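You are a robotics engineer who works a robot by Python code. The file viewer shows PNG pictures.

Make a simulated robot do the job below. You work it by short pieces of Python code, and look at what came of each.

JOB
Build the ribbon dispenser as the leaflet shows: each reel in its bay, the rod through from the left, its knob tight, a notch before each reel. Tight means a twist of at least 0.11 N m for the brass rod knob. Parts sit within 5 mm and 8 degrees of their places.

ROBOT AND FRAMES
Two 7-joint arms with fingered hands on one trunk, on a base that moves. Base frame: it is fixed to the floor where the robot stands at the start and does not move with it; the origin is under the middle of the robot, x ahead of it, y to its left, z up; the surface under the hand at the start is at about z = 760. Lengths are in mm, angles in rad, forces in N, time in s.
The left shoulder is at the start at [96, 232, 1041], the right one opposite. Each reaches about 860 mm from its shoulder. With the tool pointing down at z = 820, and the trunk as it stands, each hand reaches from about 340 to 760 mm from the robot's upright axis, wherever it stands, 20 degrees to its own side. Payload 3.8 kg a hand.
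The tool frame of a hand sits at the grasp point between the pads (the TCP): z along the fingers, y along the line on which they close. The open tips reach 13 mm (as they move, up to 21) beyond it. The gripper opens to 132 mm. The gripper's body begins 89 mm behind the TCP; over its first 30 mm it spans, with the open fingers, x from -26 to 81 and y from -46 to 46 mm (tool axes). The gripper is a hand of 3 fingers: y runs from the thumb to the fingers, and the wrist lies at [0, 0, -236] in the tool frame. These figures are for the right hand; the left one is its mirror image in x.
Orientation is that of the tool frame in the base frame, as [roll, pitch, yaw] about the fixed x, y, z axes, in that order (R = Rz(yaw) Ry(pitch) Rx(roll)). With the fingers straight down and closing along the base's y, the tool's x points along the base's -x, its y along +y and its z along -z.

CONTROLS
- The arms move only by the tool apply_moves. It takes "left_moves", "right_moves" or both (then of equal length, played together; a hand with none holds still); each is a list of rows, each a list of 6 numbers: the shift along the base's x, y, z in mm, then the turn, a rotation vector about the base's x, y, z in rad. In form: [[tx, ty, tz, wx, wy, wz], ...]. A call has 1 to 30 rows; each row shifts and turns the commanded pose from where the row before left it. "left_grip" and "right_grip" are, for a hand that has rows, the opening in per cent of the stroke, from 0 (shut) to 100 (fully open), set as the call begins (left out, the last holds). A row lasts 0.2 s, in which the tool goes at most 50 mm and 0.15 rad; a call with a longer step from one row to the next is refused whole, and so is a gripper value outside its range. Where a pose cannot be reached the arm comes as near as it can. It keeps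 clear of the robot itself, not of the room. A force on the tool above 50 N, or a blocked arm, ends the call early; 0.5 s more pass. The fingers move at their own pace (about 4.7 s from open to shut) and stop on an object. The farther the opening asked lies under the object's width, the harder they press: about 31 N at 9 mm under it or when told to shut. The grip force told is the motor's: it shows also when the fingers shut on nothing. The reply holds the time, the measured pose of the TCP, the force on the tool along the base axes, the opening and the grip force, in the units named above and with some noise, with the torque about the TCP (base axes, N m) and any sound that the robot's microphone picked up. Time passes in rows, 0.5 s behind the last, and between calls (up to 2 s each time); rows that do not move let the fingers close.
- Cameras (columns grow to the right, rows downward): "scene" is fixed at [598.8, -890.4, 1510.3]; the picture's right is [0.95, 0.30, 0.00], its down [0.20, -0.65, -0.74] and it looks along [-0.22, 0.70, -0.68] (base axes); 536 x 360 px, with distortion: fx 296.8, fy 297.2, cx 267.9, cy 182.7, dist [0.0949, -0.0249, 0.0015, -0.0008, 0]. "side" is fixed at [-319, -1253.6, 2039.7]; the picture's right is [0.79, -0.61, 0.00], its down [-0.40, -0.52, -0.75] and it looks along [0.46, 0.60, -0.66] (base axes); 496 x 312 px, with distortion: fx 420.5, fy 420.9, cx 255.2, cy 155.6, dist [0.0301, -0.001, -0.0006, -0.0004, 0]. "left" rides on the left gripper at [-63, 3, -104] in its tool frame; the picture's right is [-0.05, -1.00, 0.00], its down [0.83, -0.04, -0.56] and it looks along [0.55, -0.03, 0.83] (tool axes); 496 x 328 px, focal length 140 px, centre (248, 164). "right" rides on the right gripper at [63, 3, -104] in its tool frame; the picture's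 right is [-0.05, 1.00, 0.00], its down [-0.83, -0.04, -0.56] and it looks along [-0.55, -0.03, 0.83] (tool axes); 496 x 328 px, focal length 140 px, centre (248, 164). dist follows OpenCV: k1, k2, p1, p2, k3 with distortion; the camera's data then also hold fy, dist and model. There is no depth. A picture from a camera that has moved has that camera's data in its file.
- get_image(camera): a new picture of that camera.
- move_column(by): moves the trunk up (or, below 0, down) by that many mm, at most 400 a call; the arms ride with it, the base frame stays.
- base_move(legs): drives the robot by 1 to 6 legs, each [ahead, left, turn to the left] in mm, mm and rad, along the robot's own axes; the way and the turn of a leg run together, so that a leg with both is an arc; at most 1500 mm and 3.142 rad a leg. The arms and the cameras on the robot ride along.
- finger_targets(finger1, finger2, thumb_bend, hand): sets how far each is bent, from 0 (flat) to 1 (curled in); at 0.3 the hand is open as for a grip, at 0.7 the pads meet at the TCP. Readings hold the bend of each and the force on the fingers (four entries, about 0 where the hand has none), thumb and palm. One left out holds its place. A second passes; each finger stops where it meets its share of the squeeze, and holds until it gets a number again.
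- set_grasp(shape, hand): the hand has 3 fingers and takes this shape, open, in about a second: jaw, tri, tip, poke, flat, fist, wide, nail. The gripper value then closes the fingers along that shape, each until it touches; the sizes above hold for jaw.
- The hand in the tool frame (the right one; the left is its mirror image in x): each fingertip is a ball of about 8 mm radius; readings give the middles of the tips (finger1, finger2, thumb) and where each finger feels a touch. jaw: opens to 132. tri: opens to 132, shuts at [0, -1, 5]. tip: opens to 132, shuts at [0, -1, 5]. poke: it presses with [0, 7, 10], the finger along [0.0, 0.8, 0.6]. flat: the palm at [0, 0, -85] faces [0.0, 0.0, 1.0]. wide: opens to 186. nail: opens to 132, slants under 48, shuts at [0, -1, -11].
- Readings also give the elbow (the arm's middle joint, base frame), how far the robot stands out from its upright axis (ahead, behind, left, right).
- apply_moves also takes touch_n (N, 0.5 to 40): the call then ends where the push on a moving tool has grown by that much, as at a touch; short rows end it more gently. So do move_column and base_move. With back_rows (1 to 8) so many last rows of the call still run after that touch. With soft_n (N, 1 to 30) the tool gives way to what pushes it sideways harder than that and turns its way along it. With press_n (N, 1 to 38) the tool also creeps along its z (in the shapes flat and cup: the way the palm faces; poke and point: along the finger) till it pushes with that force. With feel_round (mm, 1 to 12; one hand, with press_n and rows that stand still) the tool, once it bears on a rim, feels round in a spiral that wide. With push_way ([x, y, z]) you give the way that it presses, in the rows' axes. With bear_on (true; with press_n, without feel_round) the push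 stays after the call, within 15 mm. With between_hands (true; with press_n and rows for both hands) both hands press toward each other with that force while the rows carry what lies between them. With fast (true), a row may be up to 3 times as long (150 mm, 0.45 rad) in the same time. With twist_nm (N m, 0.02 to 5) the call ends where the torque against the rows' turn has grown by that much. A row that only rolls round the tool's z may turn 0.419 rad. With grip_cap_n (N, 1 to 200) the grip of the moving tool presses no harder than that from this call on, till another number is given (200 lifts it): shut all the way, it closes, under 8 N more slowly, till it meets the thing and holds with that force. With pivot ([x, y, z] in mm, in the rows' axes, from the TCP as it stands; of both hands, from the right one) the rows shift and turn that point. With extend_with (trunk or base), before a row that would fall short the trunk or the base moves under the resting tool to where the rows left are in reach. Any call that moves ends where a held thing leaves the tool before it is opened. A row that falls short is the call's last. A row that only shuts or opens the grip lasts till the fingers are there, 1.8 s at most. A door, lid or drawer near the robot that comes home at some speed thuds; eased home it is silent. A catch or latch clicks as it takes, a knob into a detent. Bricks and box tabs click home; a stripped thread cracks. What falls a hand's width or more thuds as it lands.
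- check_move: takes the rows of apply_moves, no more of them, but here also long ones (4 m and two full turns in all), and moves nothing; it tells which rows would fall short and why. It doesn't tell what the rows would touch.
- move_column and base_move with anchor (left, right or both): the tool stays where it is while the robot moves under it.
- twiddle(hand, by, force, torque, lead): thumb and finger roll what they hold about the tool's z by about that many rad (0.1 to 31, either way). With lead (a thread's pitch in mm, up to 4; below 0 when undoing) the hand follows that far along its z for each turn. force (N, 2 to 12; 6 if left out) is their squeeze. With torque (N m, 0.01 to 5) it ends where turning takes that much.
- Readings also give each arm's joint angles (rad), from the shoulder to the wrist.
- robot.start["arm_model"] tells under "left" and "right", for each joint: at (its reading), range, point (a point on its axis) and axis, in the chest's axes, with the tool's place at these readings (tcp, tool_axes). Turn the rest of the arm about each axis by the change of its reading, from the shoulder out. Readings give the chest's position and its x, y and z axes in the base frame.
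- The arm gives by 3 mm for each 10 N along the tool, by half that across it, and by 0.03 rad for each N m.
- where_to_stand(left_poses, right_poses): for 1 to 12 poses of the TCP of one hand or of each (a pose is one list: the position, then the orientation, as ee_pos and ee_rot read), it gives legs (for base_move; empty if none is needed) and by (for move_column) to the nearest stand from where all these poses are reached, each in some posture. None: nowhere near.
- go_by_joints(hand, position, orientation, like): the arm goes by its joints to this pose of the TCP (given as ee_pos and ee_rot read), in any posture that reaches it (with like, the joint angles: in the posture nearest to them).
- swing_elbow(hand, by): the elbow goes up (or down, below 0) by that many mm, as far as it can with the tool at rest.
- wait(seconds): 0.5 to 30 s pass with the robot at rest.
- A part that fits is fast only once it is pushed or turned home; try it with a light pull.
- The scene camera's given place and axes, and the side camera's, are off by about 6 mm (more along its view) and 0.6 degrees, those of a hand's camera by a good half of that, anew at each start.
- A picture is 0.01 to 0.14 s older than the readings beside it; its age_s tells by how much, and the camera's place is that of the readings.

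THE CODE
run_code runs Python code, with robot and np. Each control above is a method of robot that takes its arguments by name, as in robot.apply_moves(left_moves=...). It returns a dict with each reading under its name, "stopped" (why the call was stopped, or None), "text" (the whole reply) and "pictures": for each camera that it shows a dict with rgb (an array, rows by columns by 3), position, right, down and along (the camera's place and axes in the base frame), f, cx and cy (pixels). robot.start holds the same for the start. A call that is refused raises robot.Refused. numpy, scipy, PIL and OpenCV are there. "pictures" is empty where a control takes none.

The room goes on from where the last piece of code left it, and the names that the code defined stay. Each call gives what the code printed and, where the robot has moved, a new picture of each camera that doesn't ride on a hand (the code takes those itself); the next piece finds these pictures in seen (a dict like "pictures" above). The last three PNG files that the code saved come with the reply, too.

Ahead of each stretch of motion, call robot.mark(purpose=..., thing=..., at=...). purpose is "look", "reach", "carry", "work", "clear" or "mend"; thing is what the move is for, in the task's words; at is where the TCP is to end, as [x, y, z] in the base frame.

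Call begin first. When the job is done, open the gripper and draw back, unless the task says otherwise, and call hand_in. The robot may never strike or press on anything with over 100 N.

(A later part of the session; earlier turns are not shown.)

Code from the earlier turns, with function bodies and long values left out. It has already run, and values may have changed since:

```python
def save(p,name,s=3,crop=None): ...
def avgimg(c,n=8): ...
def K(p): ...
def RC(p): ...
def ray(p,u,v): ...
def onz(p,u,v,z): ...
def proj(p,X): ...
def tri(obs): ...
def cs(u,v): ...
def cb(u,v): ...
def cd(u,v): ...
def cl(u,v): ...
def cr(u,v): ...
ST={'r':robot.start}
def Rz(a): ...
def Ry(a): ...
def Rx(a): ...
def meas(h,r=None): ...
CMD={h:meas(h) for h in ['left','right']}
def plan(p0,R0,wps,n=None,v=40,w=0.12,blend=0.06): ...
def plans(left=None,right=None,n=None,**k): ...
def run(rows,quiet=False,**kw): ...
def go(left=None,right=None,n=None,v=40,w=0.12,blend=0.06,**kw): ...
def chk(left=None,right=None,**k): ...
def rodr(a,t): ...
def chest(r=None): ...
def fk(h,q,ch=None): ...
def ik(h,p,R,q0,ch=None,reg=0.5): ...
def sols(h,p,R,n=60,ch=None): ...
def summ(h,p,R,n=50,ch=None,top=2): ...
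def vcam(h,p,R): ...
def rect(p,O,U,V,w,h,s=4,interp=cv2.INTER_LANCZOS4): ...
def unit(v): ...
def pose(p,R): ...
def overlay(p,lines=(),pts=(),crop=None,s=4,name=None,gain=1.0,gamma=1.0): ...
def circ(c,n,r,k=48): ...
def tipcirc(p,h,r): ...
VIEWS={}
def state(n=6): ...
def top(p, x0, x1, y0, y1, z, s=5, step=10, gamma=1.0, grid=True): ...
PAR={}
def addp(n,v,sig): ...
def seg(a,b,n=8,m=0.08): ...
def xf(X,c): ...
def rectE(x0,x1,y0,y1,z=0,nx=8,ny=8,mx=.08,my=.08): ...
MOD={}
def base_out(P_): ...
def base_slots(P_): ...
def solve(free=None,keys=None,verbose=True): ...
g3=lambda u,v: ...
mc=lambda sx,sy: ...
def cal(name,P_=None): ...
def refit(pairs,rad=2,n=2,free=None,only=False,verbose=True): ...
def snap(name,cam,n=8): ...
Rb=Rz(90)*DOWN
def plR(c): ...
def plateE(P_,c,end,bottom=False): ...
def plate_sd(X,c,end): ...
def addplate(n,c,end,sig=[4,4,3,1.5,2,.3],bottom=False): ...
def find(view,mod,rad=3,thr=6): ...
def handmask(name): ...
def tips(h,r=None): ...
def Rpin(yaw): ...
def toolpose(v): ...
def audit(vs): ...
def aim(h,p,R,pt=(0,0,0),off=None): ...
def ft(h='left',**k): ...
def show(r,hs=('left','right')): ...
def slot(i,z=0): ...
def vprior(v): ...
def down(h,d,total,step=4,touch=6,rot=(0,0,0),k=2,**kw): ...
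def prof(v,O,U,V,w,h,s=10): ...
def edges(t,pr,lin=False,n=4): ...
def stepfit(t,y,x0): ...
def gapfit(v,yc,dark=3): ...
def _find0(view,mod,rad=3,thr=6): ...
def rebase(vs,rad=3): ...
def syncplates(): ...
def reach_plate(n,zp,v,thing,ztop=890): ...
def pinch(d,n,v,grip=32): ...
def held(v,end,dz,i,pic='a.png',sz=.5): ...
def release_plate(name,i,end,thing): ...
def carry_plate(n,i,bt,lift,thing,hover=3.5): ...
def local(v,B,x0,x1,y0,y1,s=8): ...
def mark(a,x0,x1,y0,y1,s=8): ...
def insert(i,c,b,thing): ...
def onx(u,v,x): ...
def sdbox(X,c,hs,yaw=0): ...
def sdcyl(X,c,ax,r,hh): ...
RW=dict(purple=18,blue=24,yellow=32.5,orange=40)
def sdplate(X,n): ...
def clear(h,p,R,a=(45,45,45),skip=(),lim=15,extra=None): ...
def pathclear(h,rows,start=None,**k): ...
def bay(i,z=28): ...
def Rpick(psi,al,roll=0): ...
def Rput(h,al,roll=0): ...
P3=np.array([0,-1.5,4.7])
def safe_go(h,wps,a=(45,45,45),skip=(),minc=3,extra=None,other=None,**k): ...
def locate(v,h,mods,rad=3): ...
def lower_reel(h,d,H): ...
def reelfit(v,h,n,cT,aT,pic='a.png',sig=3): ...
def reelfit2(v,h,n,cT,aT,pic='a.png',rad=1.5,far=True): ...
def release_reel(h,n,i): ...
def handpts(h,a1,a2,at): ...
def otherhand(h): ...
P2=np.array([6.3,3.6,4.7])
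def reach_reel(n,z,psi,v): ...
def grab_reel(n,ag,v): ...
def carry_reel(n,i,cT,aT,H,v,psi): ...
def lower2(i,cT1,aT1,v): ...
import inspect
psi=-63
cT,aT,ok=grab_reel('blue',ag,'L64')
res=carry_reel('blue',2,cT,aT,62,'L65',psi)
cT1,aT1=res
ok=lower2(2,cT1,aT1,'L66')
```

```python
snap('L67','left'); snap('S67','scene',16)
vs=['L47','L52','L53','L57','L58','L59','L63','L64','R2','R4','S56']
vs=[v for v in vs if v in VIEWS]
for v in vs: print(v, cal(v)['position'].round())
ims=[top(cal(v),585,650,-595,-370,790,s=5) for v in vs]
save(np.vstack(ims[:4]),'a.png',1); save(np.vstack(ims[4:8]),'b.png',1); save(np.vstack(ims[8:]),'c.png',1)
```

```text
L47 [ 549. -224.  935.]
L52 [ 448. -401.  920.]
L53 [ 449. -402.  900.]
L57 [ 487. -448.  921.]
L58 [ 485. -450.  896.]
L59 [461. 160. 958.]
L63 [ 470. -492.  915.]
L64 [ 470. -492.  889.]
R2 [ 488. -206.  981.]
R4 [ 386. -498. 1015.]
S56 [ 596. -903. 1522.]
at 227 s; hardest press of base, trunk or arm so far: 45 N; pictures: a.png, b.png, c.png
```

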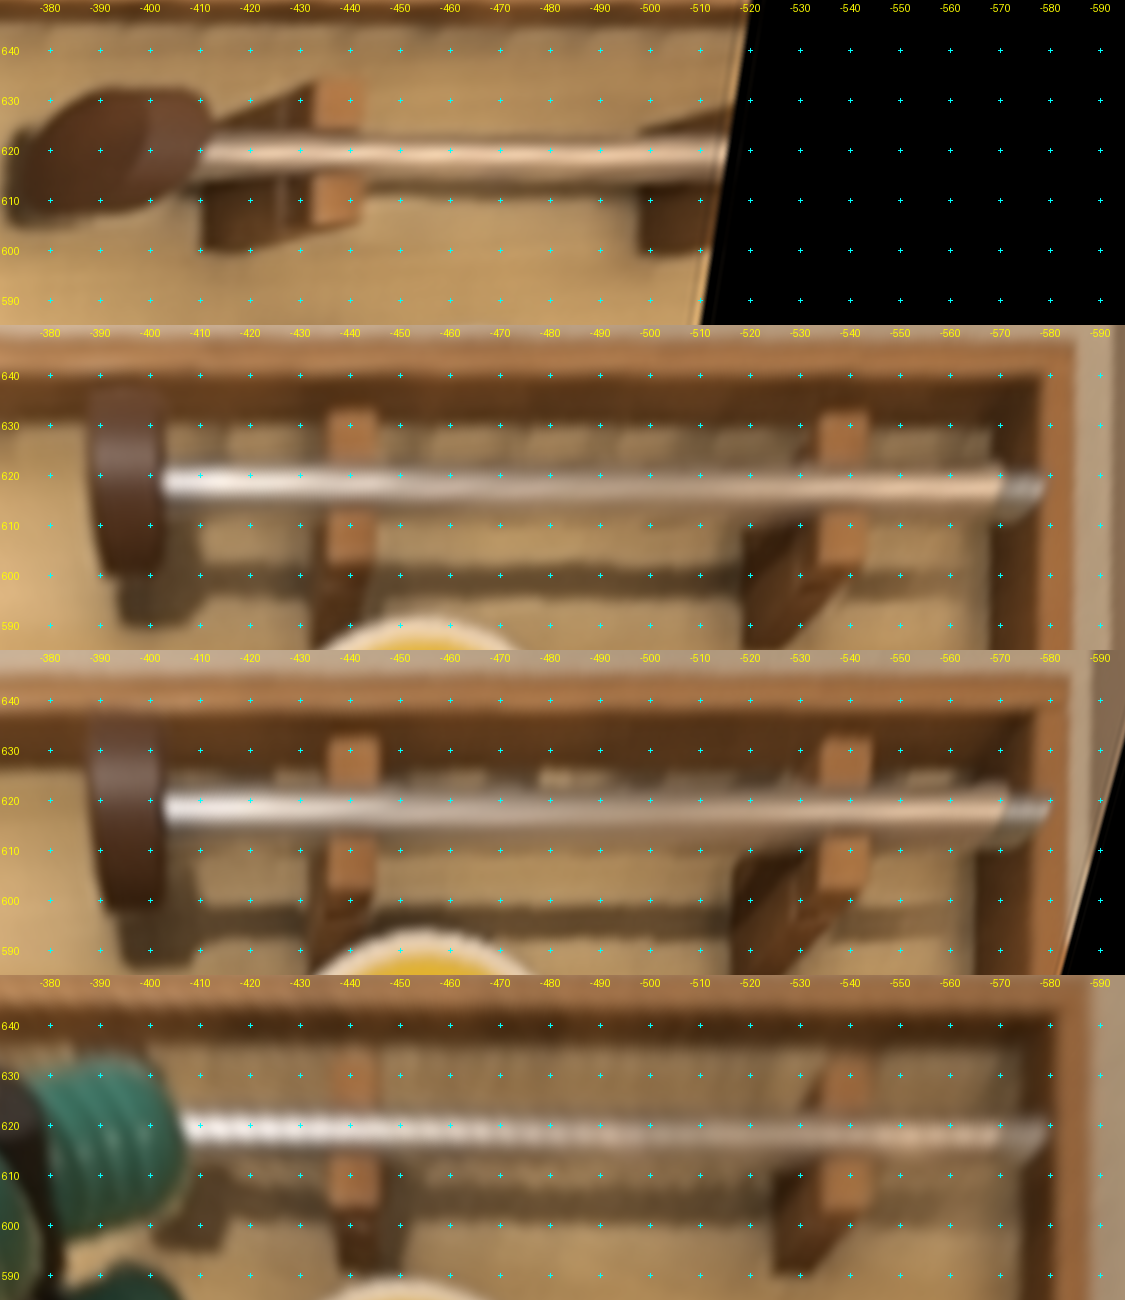

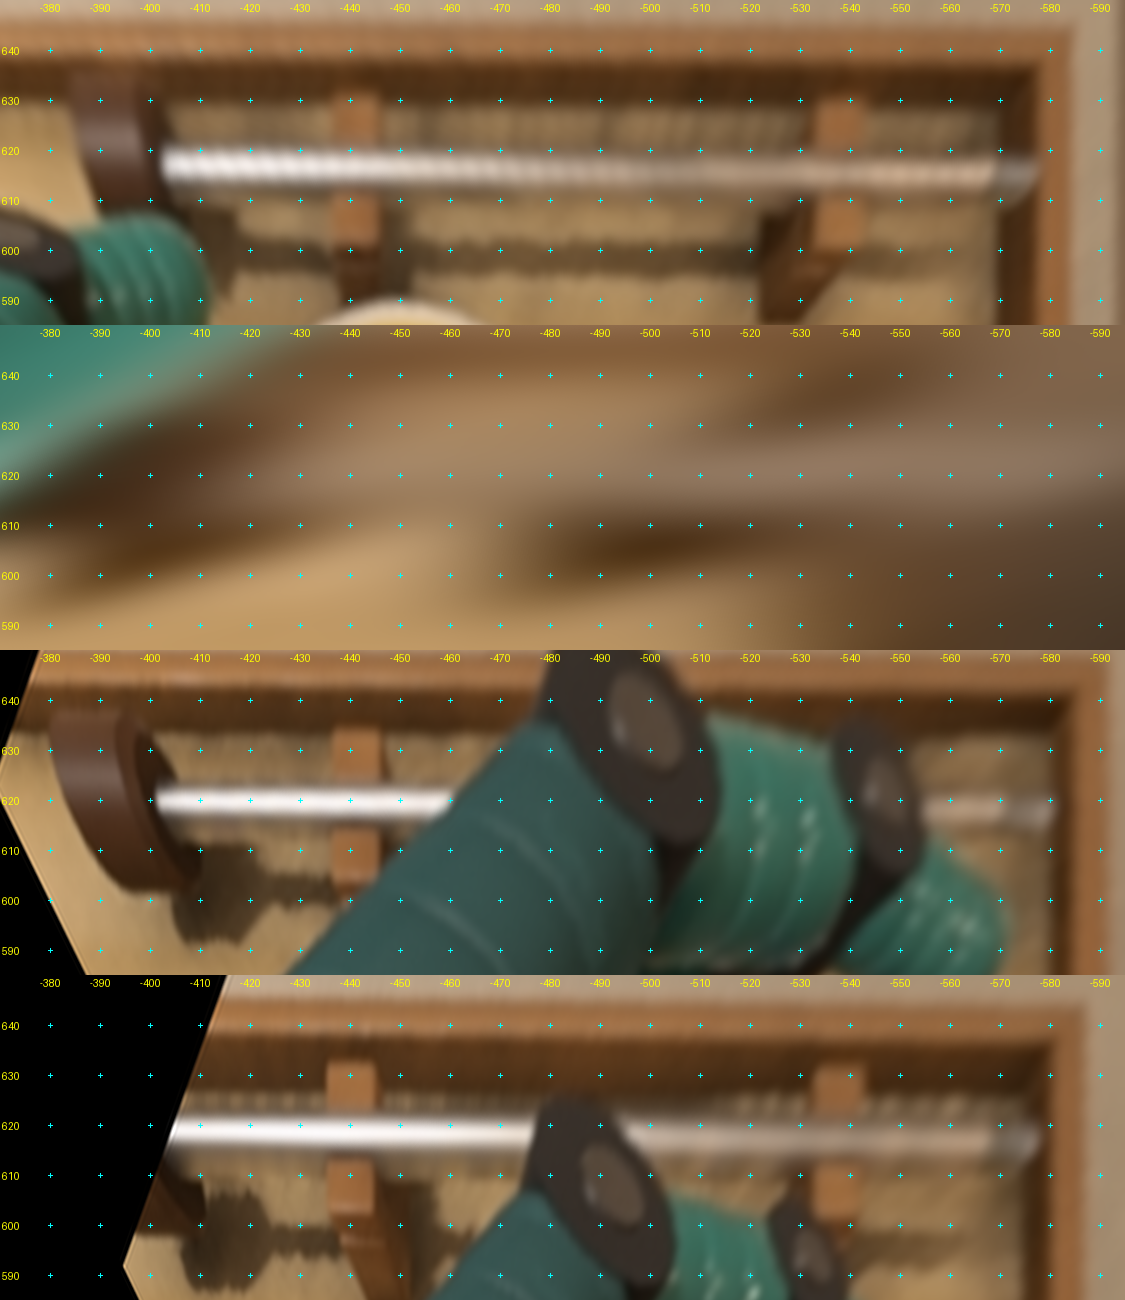

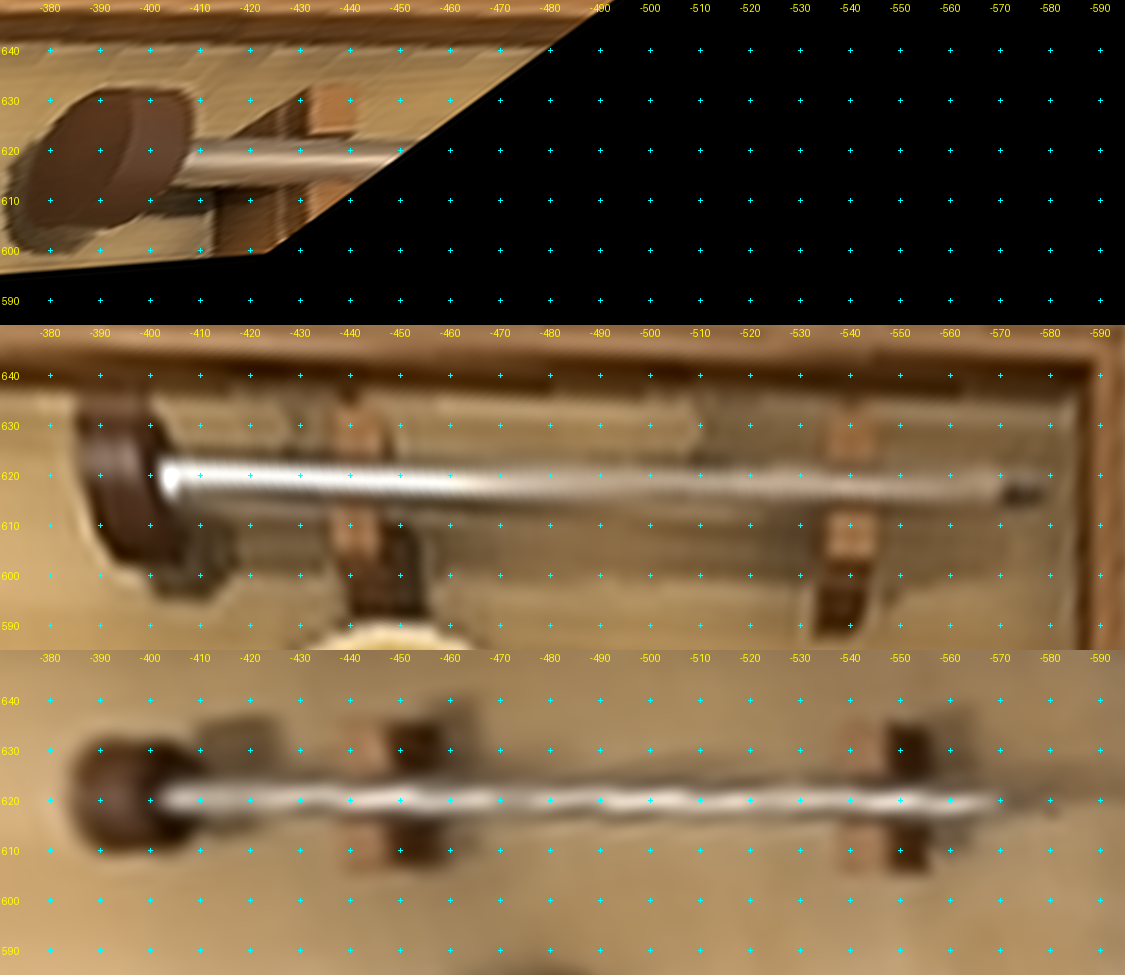

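```python
addp('rodp',[619,-402.5,790,0,0],[3,3,3,.02,.005]); addp('rodd',[4,12,14,166.5,3,9],[.4,1,1,1.5,.5,1])
def rodax(c): return unit(np.array([c[3],-1,c[4]]))
def cylsil(c0,a,r_,s0,s1,cam,n):
    w=cam-c0; w=w-a*(w@a); D=np.linalg.norm(w); u=w/D; q=np.cross(a,u); cs=r_/D; sn=np.sqrt(1-cs*cs)
    return [seg(c0+a*s0+r_*(cs*u+sg*sn*q),c0+a*s1+r_*(cs*u+sg*sn*q),n,.1) for sg in(1,-1)]
def arc3(c,a,r_,cam,sg,half,m):
    w=cam-c; u=unit(w-a*(w@a))*sg; q=np.cross(a,u); t=np.radians(np.linspace(-half,half,m))[:,None]; return c+r_*(np.cos(t)*u+np.sin(t)*q)
def rodE(c0,a,d,cam):
    E=cylsil(c0,a,d[0],8,d[3],cam,30)+cylsil(c0,a,d[1],-d[2]+1,-2,cam,5)+cylsil(c0,a,d[4],d[3]+2,d[3]+d[5],cam,3)
    s=(cam-c0)@a
    E+=[arc3(c0-a*d[2],a,d[1],cam,1 if s>-d[2] else -1,70,9),arc3(c0,a,d[1],cam,1 if s<0 else -1,70,9),arc3(c0+a*(d[3]+d[5]),a,d[4],cam,1,40,3)]
    return E
rv=['L47','L52','L53','L57','L58','L63','L64','R2','R4']
for v in rv:
    MOD['rod'+v]=(lambda cam:lambda P_:rodE(P_['rodp'][:3],rodax(P_['rodp']),P_['rodd'],cam))(cal(v)['position'])
refit([(v,'rod'+v) for v in rv],rad=1.5,n=3,free=['rodp','rodd'],only=True)
def crp(v,X,h=30):
    u=proj(cal(v),X)[0].astype(int); return (u[0]-h,u[1]-h,u[0]+h,u[1]+h)
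c0=PAR['rodp'][:3]; a=rodax(PAR['rodp'])
save(np.vstack([np.hstack([overlay(cal(v),MOD['rod'+v](PAR) if k else [],crop=crp(v,c0-7*a,32),s=5,gamma=.6) for v in['L47','L52','L63','R2','R4']]) for k in(0,1)]),'a.png',1)
save(np.vstack([np.hstack([overlay(cal(v),MOD['rod'+v](PAR) if k else [],crop=crp(v,c0+165*a,20),s=8,gamma=.6) for v in['L52','L53','L57','L58','R4']]) for k in(0,1)]),'b.png',1)
ax=Rz(PAR['base'][3]).apply([0,1,0]); names=['purple','orange','blue','yellow']
E=[circ(bay(i)+sg*ax*RW[n]/2,ax,28) for i,n in enumerate(names) for sg in(1,-1)]; E=[e[e[:,2]>808] for e in E]
save(np.hstack([overlay(cal('L67'),E_,crop=(150,100,300,230),s=5,gamma=.6) for E_ in ([],[arc3(bay(i)+sg*ax*RW[n]/2,ax,28,cal('L67')['position'],1,80,20) for i,n in enumerate(names) for sg in(1,-1)])]),'c.png',1)
```

```text
L47/rodL47:57:0.38 L52/rodL52:82:0.25 L53/rodL53:90:0.26 L57/rodL57:68:0.30 L58/rodL58:71:0.80 L63/rodL63:16:0.40 L64/rodL64:39:0.36 R2/rodR2:25:0.44 R4/rodR4:93:0.30
rodp [619.38, -402.59, 789.55, -0.01, 0.01] +- [0.11, 0.13, 0.11, 0.0, 0.0]
rodd [2.12, 12.31, 13.82, 166.68, 2.25, 9.07] +- [0.03, 0.08, 0.19, 0.87, 0.11, 0.84]
at 227 s; hardest press of base, trunk or arm so far: 45 N; pictures: a.png, b.png, c.png
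```

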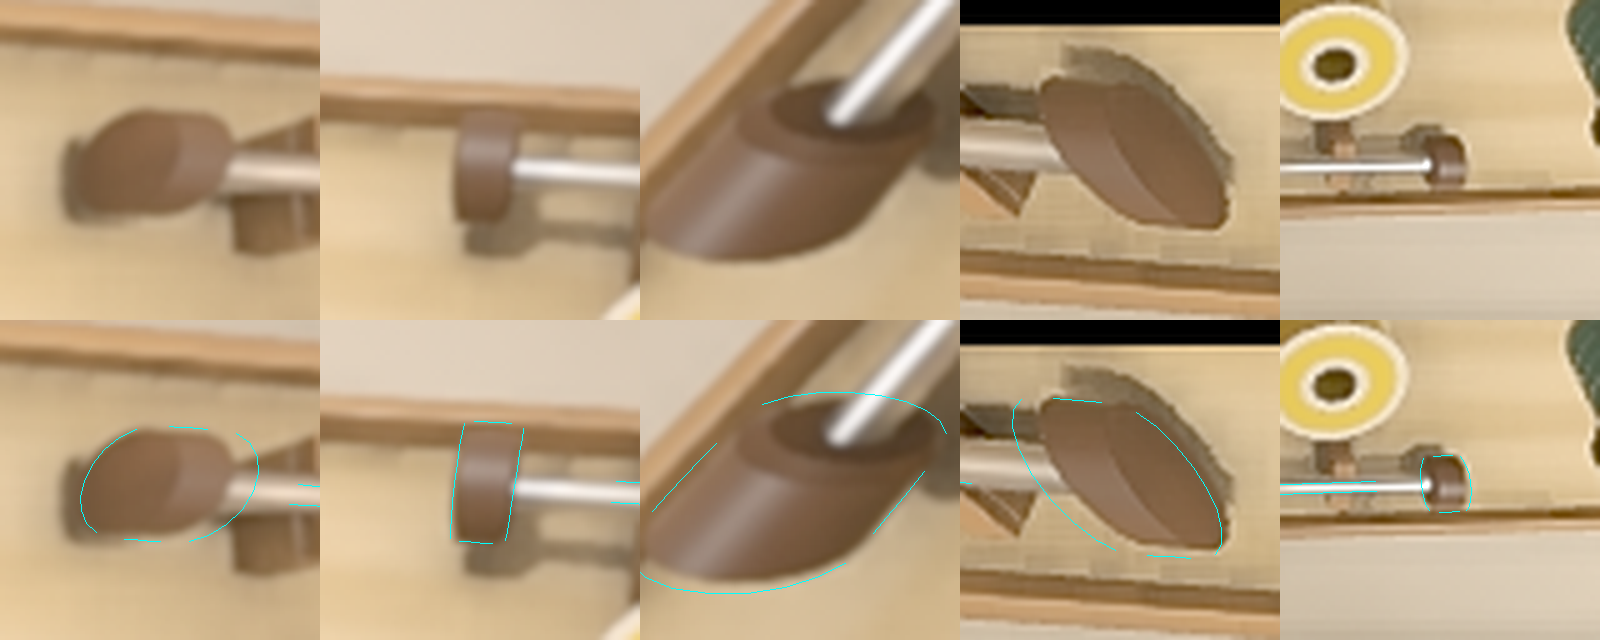

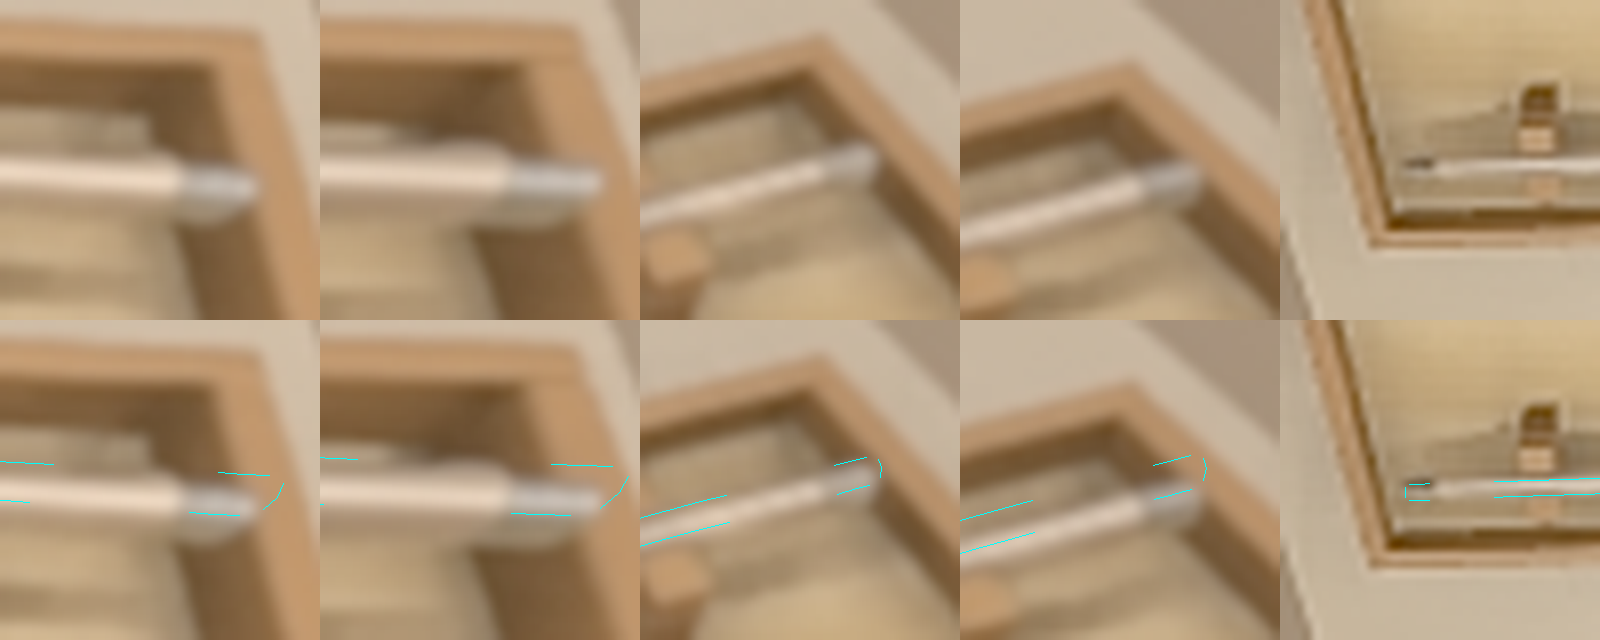

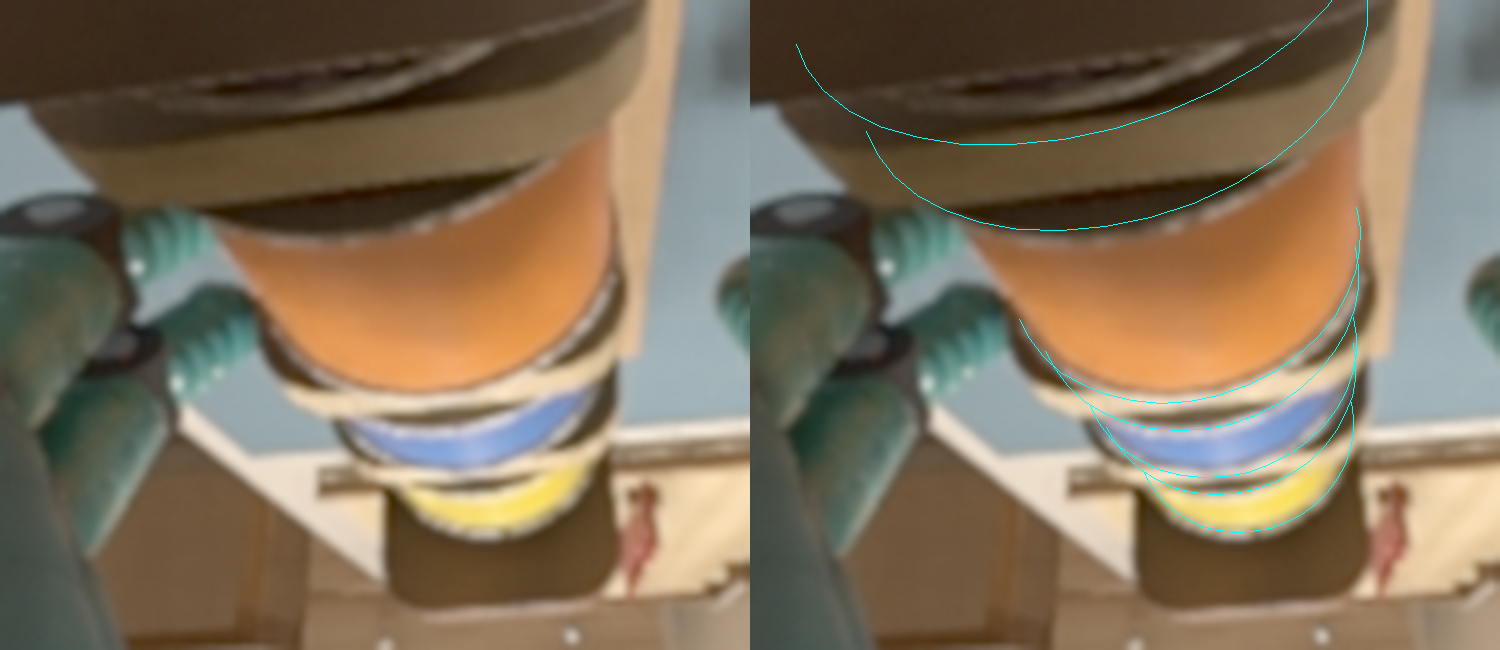

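```python
print(P2,P3)
PAR['rodp'][:]=[619.1,-402.3,788.2,-0.006,0]; PAR['rodd'][:]=[4,12,13.5,166.5,3,9]
Rrod=Rz(-0.35)*Ry(-20)*Rb
GY=68.0
ag=aim('left',PAR['rodp'][:3]+GY*rodax(PAR['rodp']),Rrod,[0,-0.5,4.5]); print(ag[0],clear('left',*ag,a=(20,20,21)))
p,R=CMD['left']
wps=[([p[0]-2,p[1],p[2]+15],R),([p[0]-2,p[1],905],R),([520,-200,905],Ry(-8)*Rb),(ag[0]+[-25,15,75],ag[1]),(ag[0]+[-14,0,40],ag[1])]
robot.mark(purpose='reach',thing='rod',at=ag[0].round().tolist())
chk(left=wps+[ag])
r=safe_go('left',wps,a=(50,49,50),blend=.035,minc=0.3)
if r:
    snap('L68','left'); v='L68'; overlay(cal(v),rodE(PAR['rodp'][:3],rodax(PAR['rodp']),PAR['rodd'],cal(v)['position']),s=5,crop=(150,0,350,260),name='a.png',gamma=.7)
```

```text
[6.3 3.6 4.7] [ 0.  -1.5  4.7]
[ 616.683 -470.287  792.258] {'table': 9.0, 'tray': 3.0, 'rod': 7.2}
every row is in reach
left fingertips at the last pose, as now bent (base frame): [[570.0, -458.0, 770.0], [571.0, -482.0, 771.0], [664.0, -471.0, 806.0]]
rows 22 clear {'board': (8.2, 0), 'blue': (7.2, 0), 'orange': (4.0, 1), 'e0': (13.3, 0), 'd2': (3.3, 0), 'd3': (14.7, 0)}
['every row is in reach']
t 231.7 stopped: None
  left [602.1, -469.6, 832.8] [-2.792, 0.0, -1.582] F [-0.1, 0.1, -0.2] T [0.01, 0.02, -0.02] w 82.1 g 0.1 ff [0.1, 0.0, 0.1, 0.0, 0.0, 0.0] cmd [602.7, -470.3, 832.3]
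at 232 s; hardest press of base, trunk or arm so far: 45 N; pictures: scene, side, a.png
```

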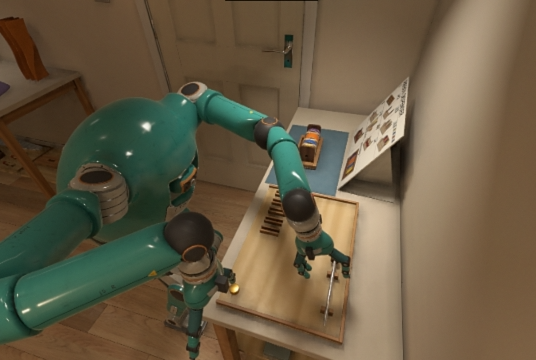

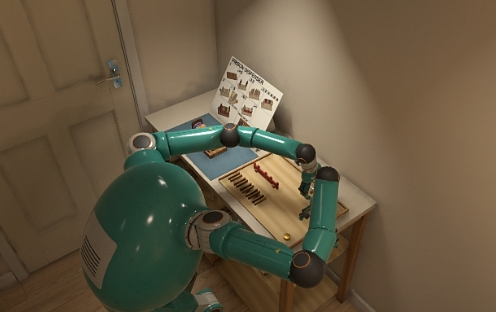

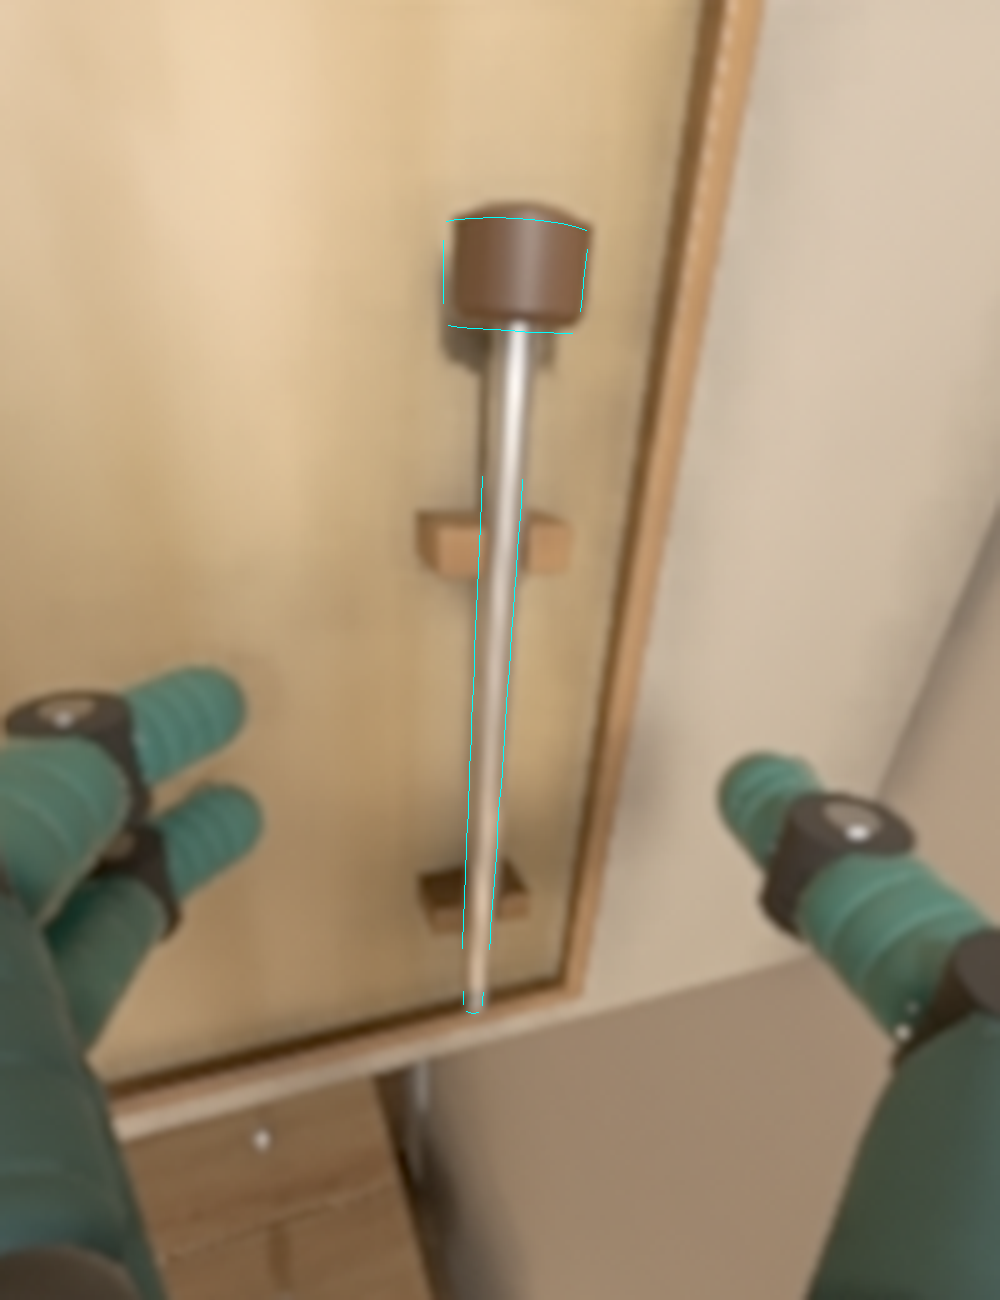

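```python
ag=(ag[0]+[0.6,0.5,-0.3],ag[1])
r=go(left=[ag],n=11,left_grip=17); print(r['left_fingertips'],tips('left'))
snap('L69','left'); v='L69'; overlay(cal(v),rodE(PAR['rodp'][:3],rodax(PAR['rodp']),PAR['rodd'],cal(v)['position']),s=5,crop=(150,0,350,260),name='a.png',gamma=.7)
save(np.vstack([top(cal(v),585,650,-595,-370,788.5,s=6) for v in('L68','L69')]),'b.png',1)
```

```text
t 234.1 stopped: None
  left [615.9, -469.5, 791.4] [-2.79, -0.001, -1.582] F [-1.0, -0.2, -0.1] T [-0.02, 0.02, 0.01] w 22.8 g 0.1 ff [0.1, 0.1, 0.0, 0.0, 0.1, 0.0] cmd [617.3, -469.8, 792.0]
[[-11.6, 18.9, 4.9], [11.0, 18.7, 5.5], [0.2, -20.2, 4.2]] [[ 599.975 -457.732  780.279]
 [ 600.116 -480.335  779.807]
 [ 636.307 -469.926  794.414]]
at 234 s; hardest press of base, trunk or arm so far: 45 N; pictures: scene, side, a.png, b.png
```

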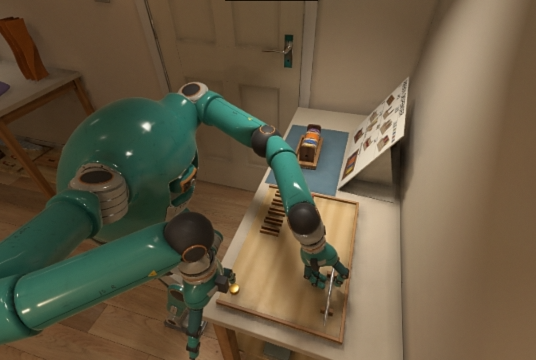

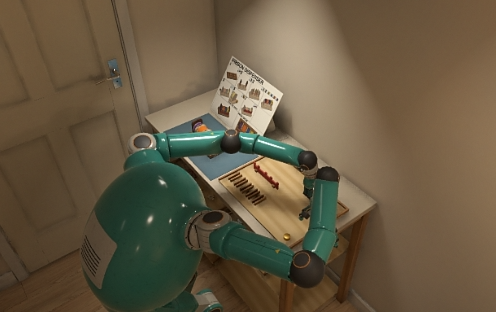

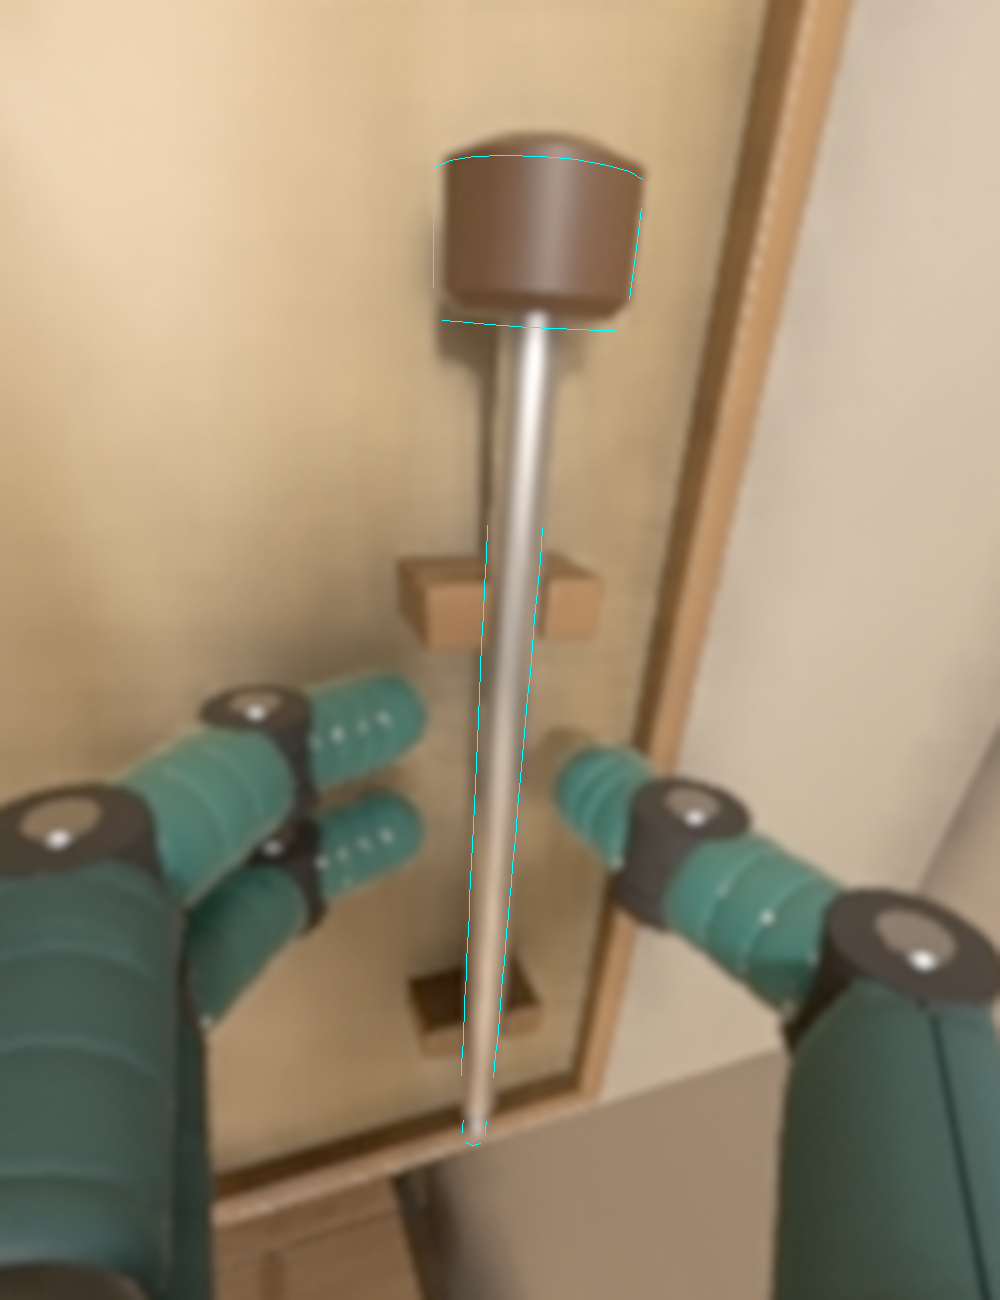

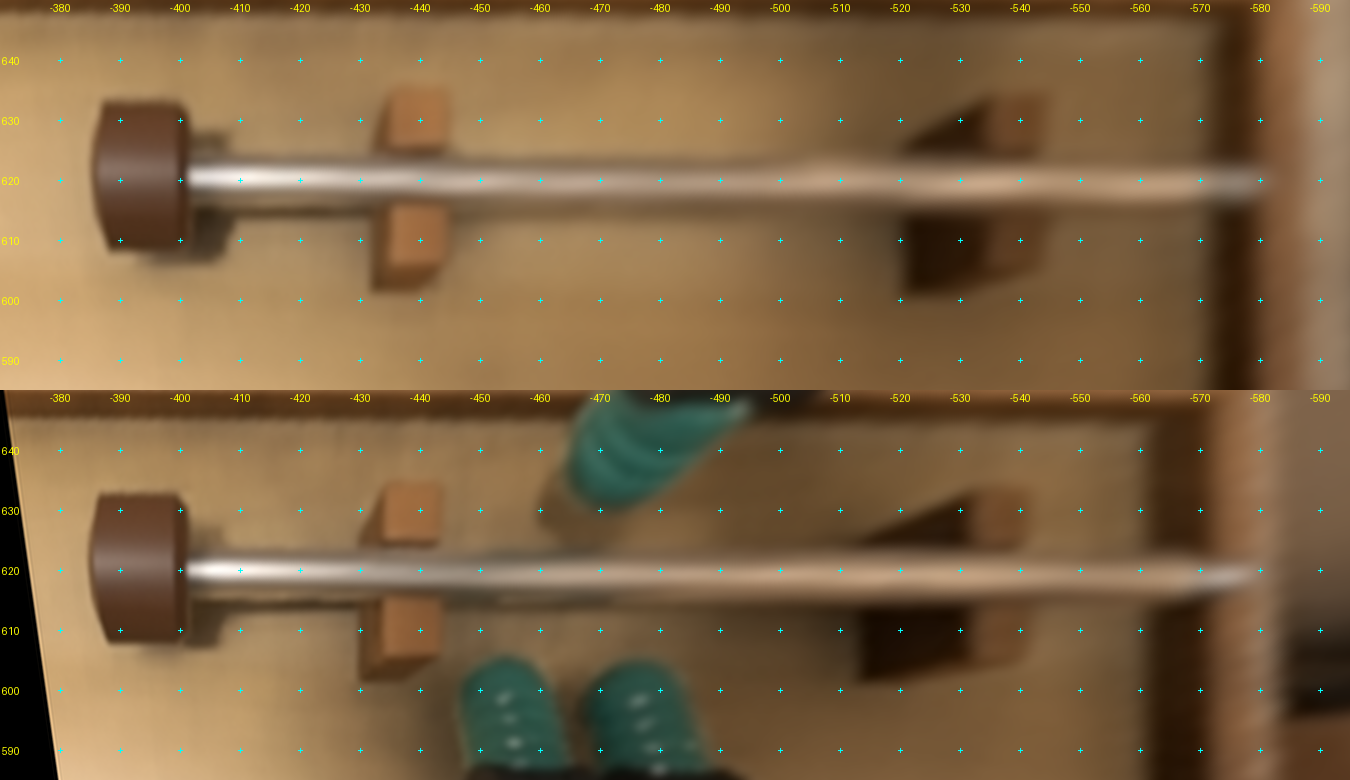

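```python
r=run({'left_moves':[[.3,2.5,.2,0,0,0]]+[[0]*6]*4},left_grip=0,grip_cap_n=22); print(r['left_fingertips'],tips('left'))
snap('L70','left',16); v='L70'; overlay(cal(v),[],s=5,crop=(150,0,350,260),name='a.png',gamma=.7)
save(np.vstack([top(cal(v),585,650,-595,-370,788,s=6) for v in('L69','L70')]),'b.png',1)
```

```text
t 235.5 stopped: None
  left [617.4, -467.4, 794.4] [-2.787, -0.001, -1.585] F [-3.2, 0.9, 11.5] T [0.0, 0.0, -0.02] w 4.1 g 20.7 ff [6.5, 6.4, 0.0, 0.1, 15.0, 0.0] cmd [617.6, -467.3, 792.2]
  > left_mean force: [-0.19, -0.1, 0.86]
  > left_touch: [[-11.7, 2.2, 7.3], [12.3, 2.7, 7.5], [-0.3, -5.5, 6.8]]
  > right_mean force: [-0.1, -0.1, 0.07]
[[-11.5, 6.7, 3.9], [12.3, 6.7, 3.7], [0.1, -8.9, 2.0]] [[ 612.635 -455.837  788.405]
 [ 612.227 -479.634  788.616]
 [ 626.438 -467.627  795.615]]
at 235 s; hardest press of base, trunk or arm so far: 45 N; pictures: scene, side, a.png, b.png
```

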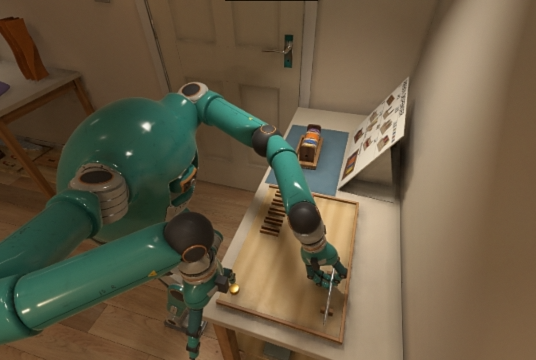

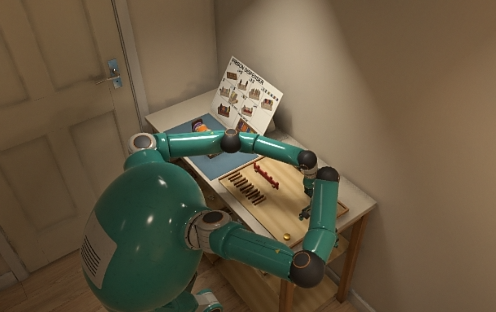

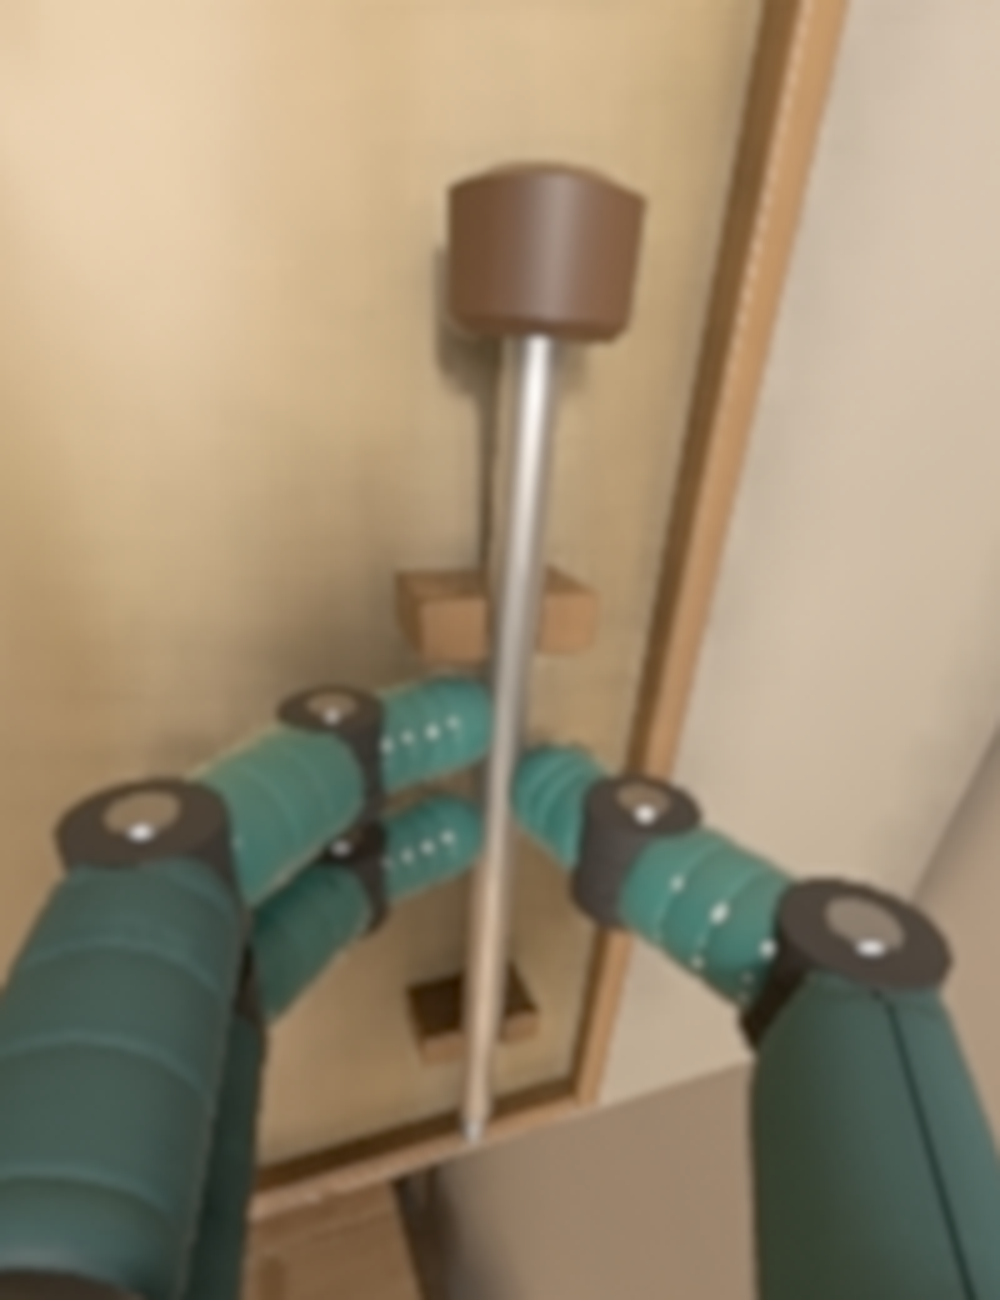

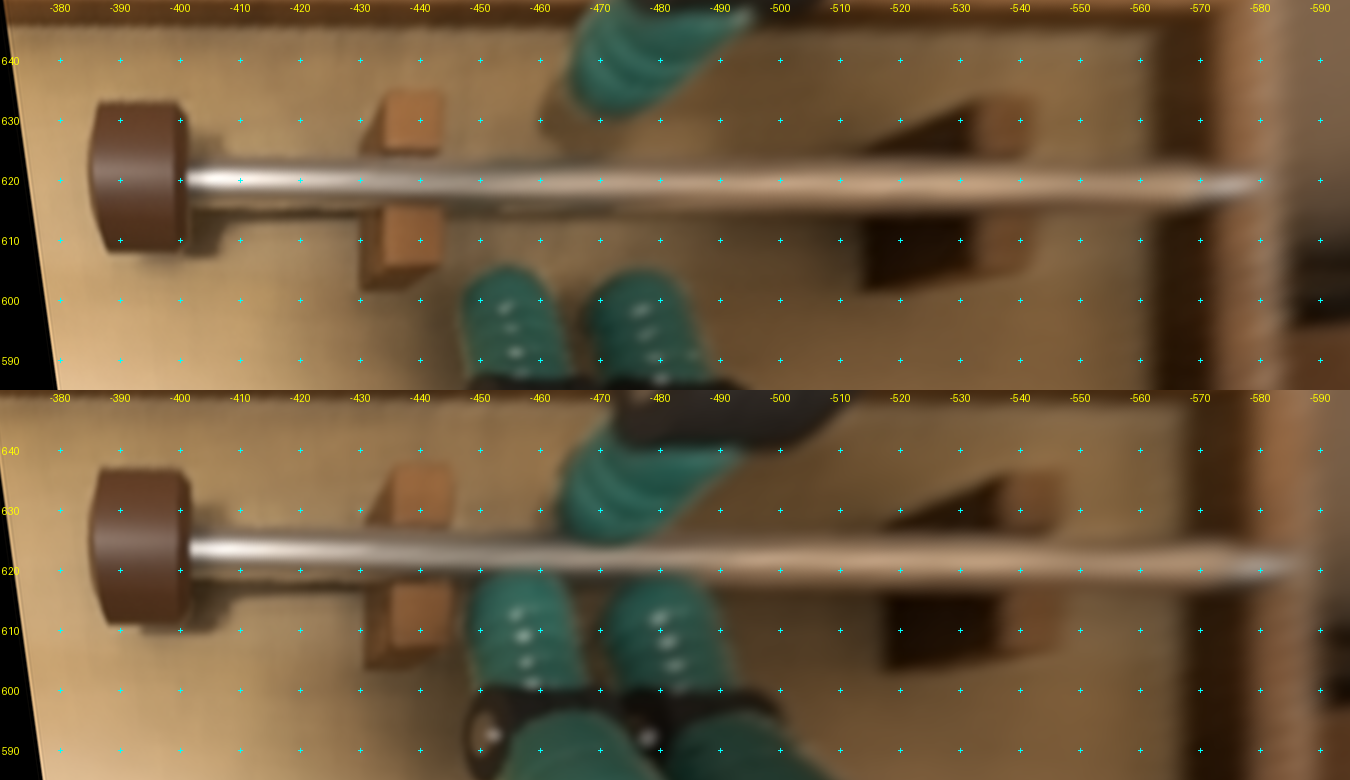

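```python
r=robot.get_image(camera='left'); print([k for k in r]); print(r['text'][:1500])
```

```text
['stopped', 'text', 'taken', 'pictures']
taken
at 235 s; hardest press of base, trunk or arm so far: 45 N; pictures: none, as the robot has not moved
```

```python
r=robot.wait(seconds=0.5); ST['r']=r; show(r,['left']); print(r['left_fingertips'],tips('left'),r['left_bend'])
snap('L71','left',16); v='L71'
save(np.vstack([top(cal(v),585,650,-595,-370,788,s=6) for v in('L69','L71')]),'b.png',1)
```

```text
t 236.0 stopped: None
  left [615.7, -467.5, 796.6] [-2.785, -0.003, -1.585] F [-2.2, -0.1, 8.6] T [0.04, -0.04, 0.04] w 2.9 g 22.4 ff [8.5, 7.1, 0.0, 0.1, 18.6, 0.0] cmd [617.6, -467.3, 792.2]
  > left_mean force: [-1.76, -0.23, 8.56]
  > left_touch: [[-12.1, 1.2, 10.3], [10.2, 1.2, 9.9], [0.4, -4.9, 10.0]]
  > right_mean force: [-0.13, 0.02, 0.1]
[[-12.1, 3.6, 2.9], [11.3, 4.1, 3.1], [0.4, -5.2, 1.6]] [[ 613.511 -455.38   792.589]
 [ 612.78  -478.773  792.298]
 [ 621.125 -467.976  796.917]] [0.72, 0.72, 0.7]
at 236 s; hardest press of base, trunk or arm so far: 45 N; pictures: scene, side, b.png
```

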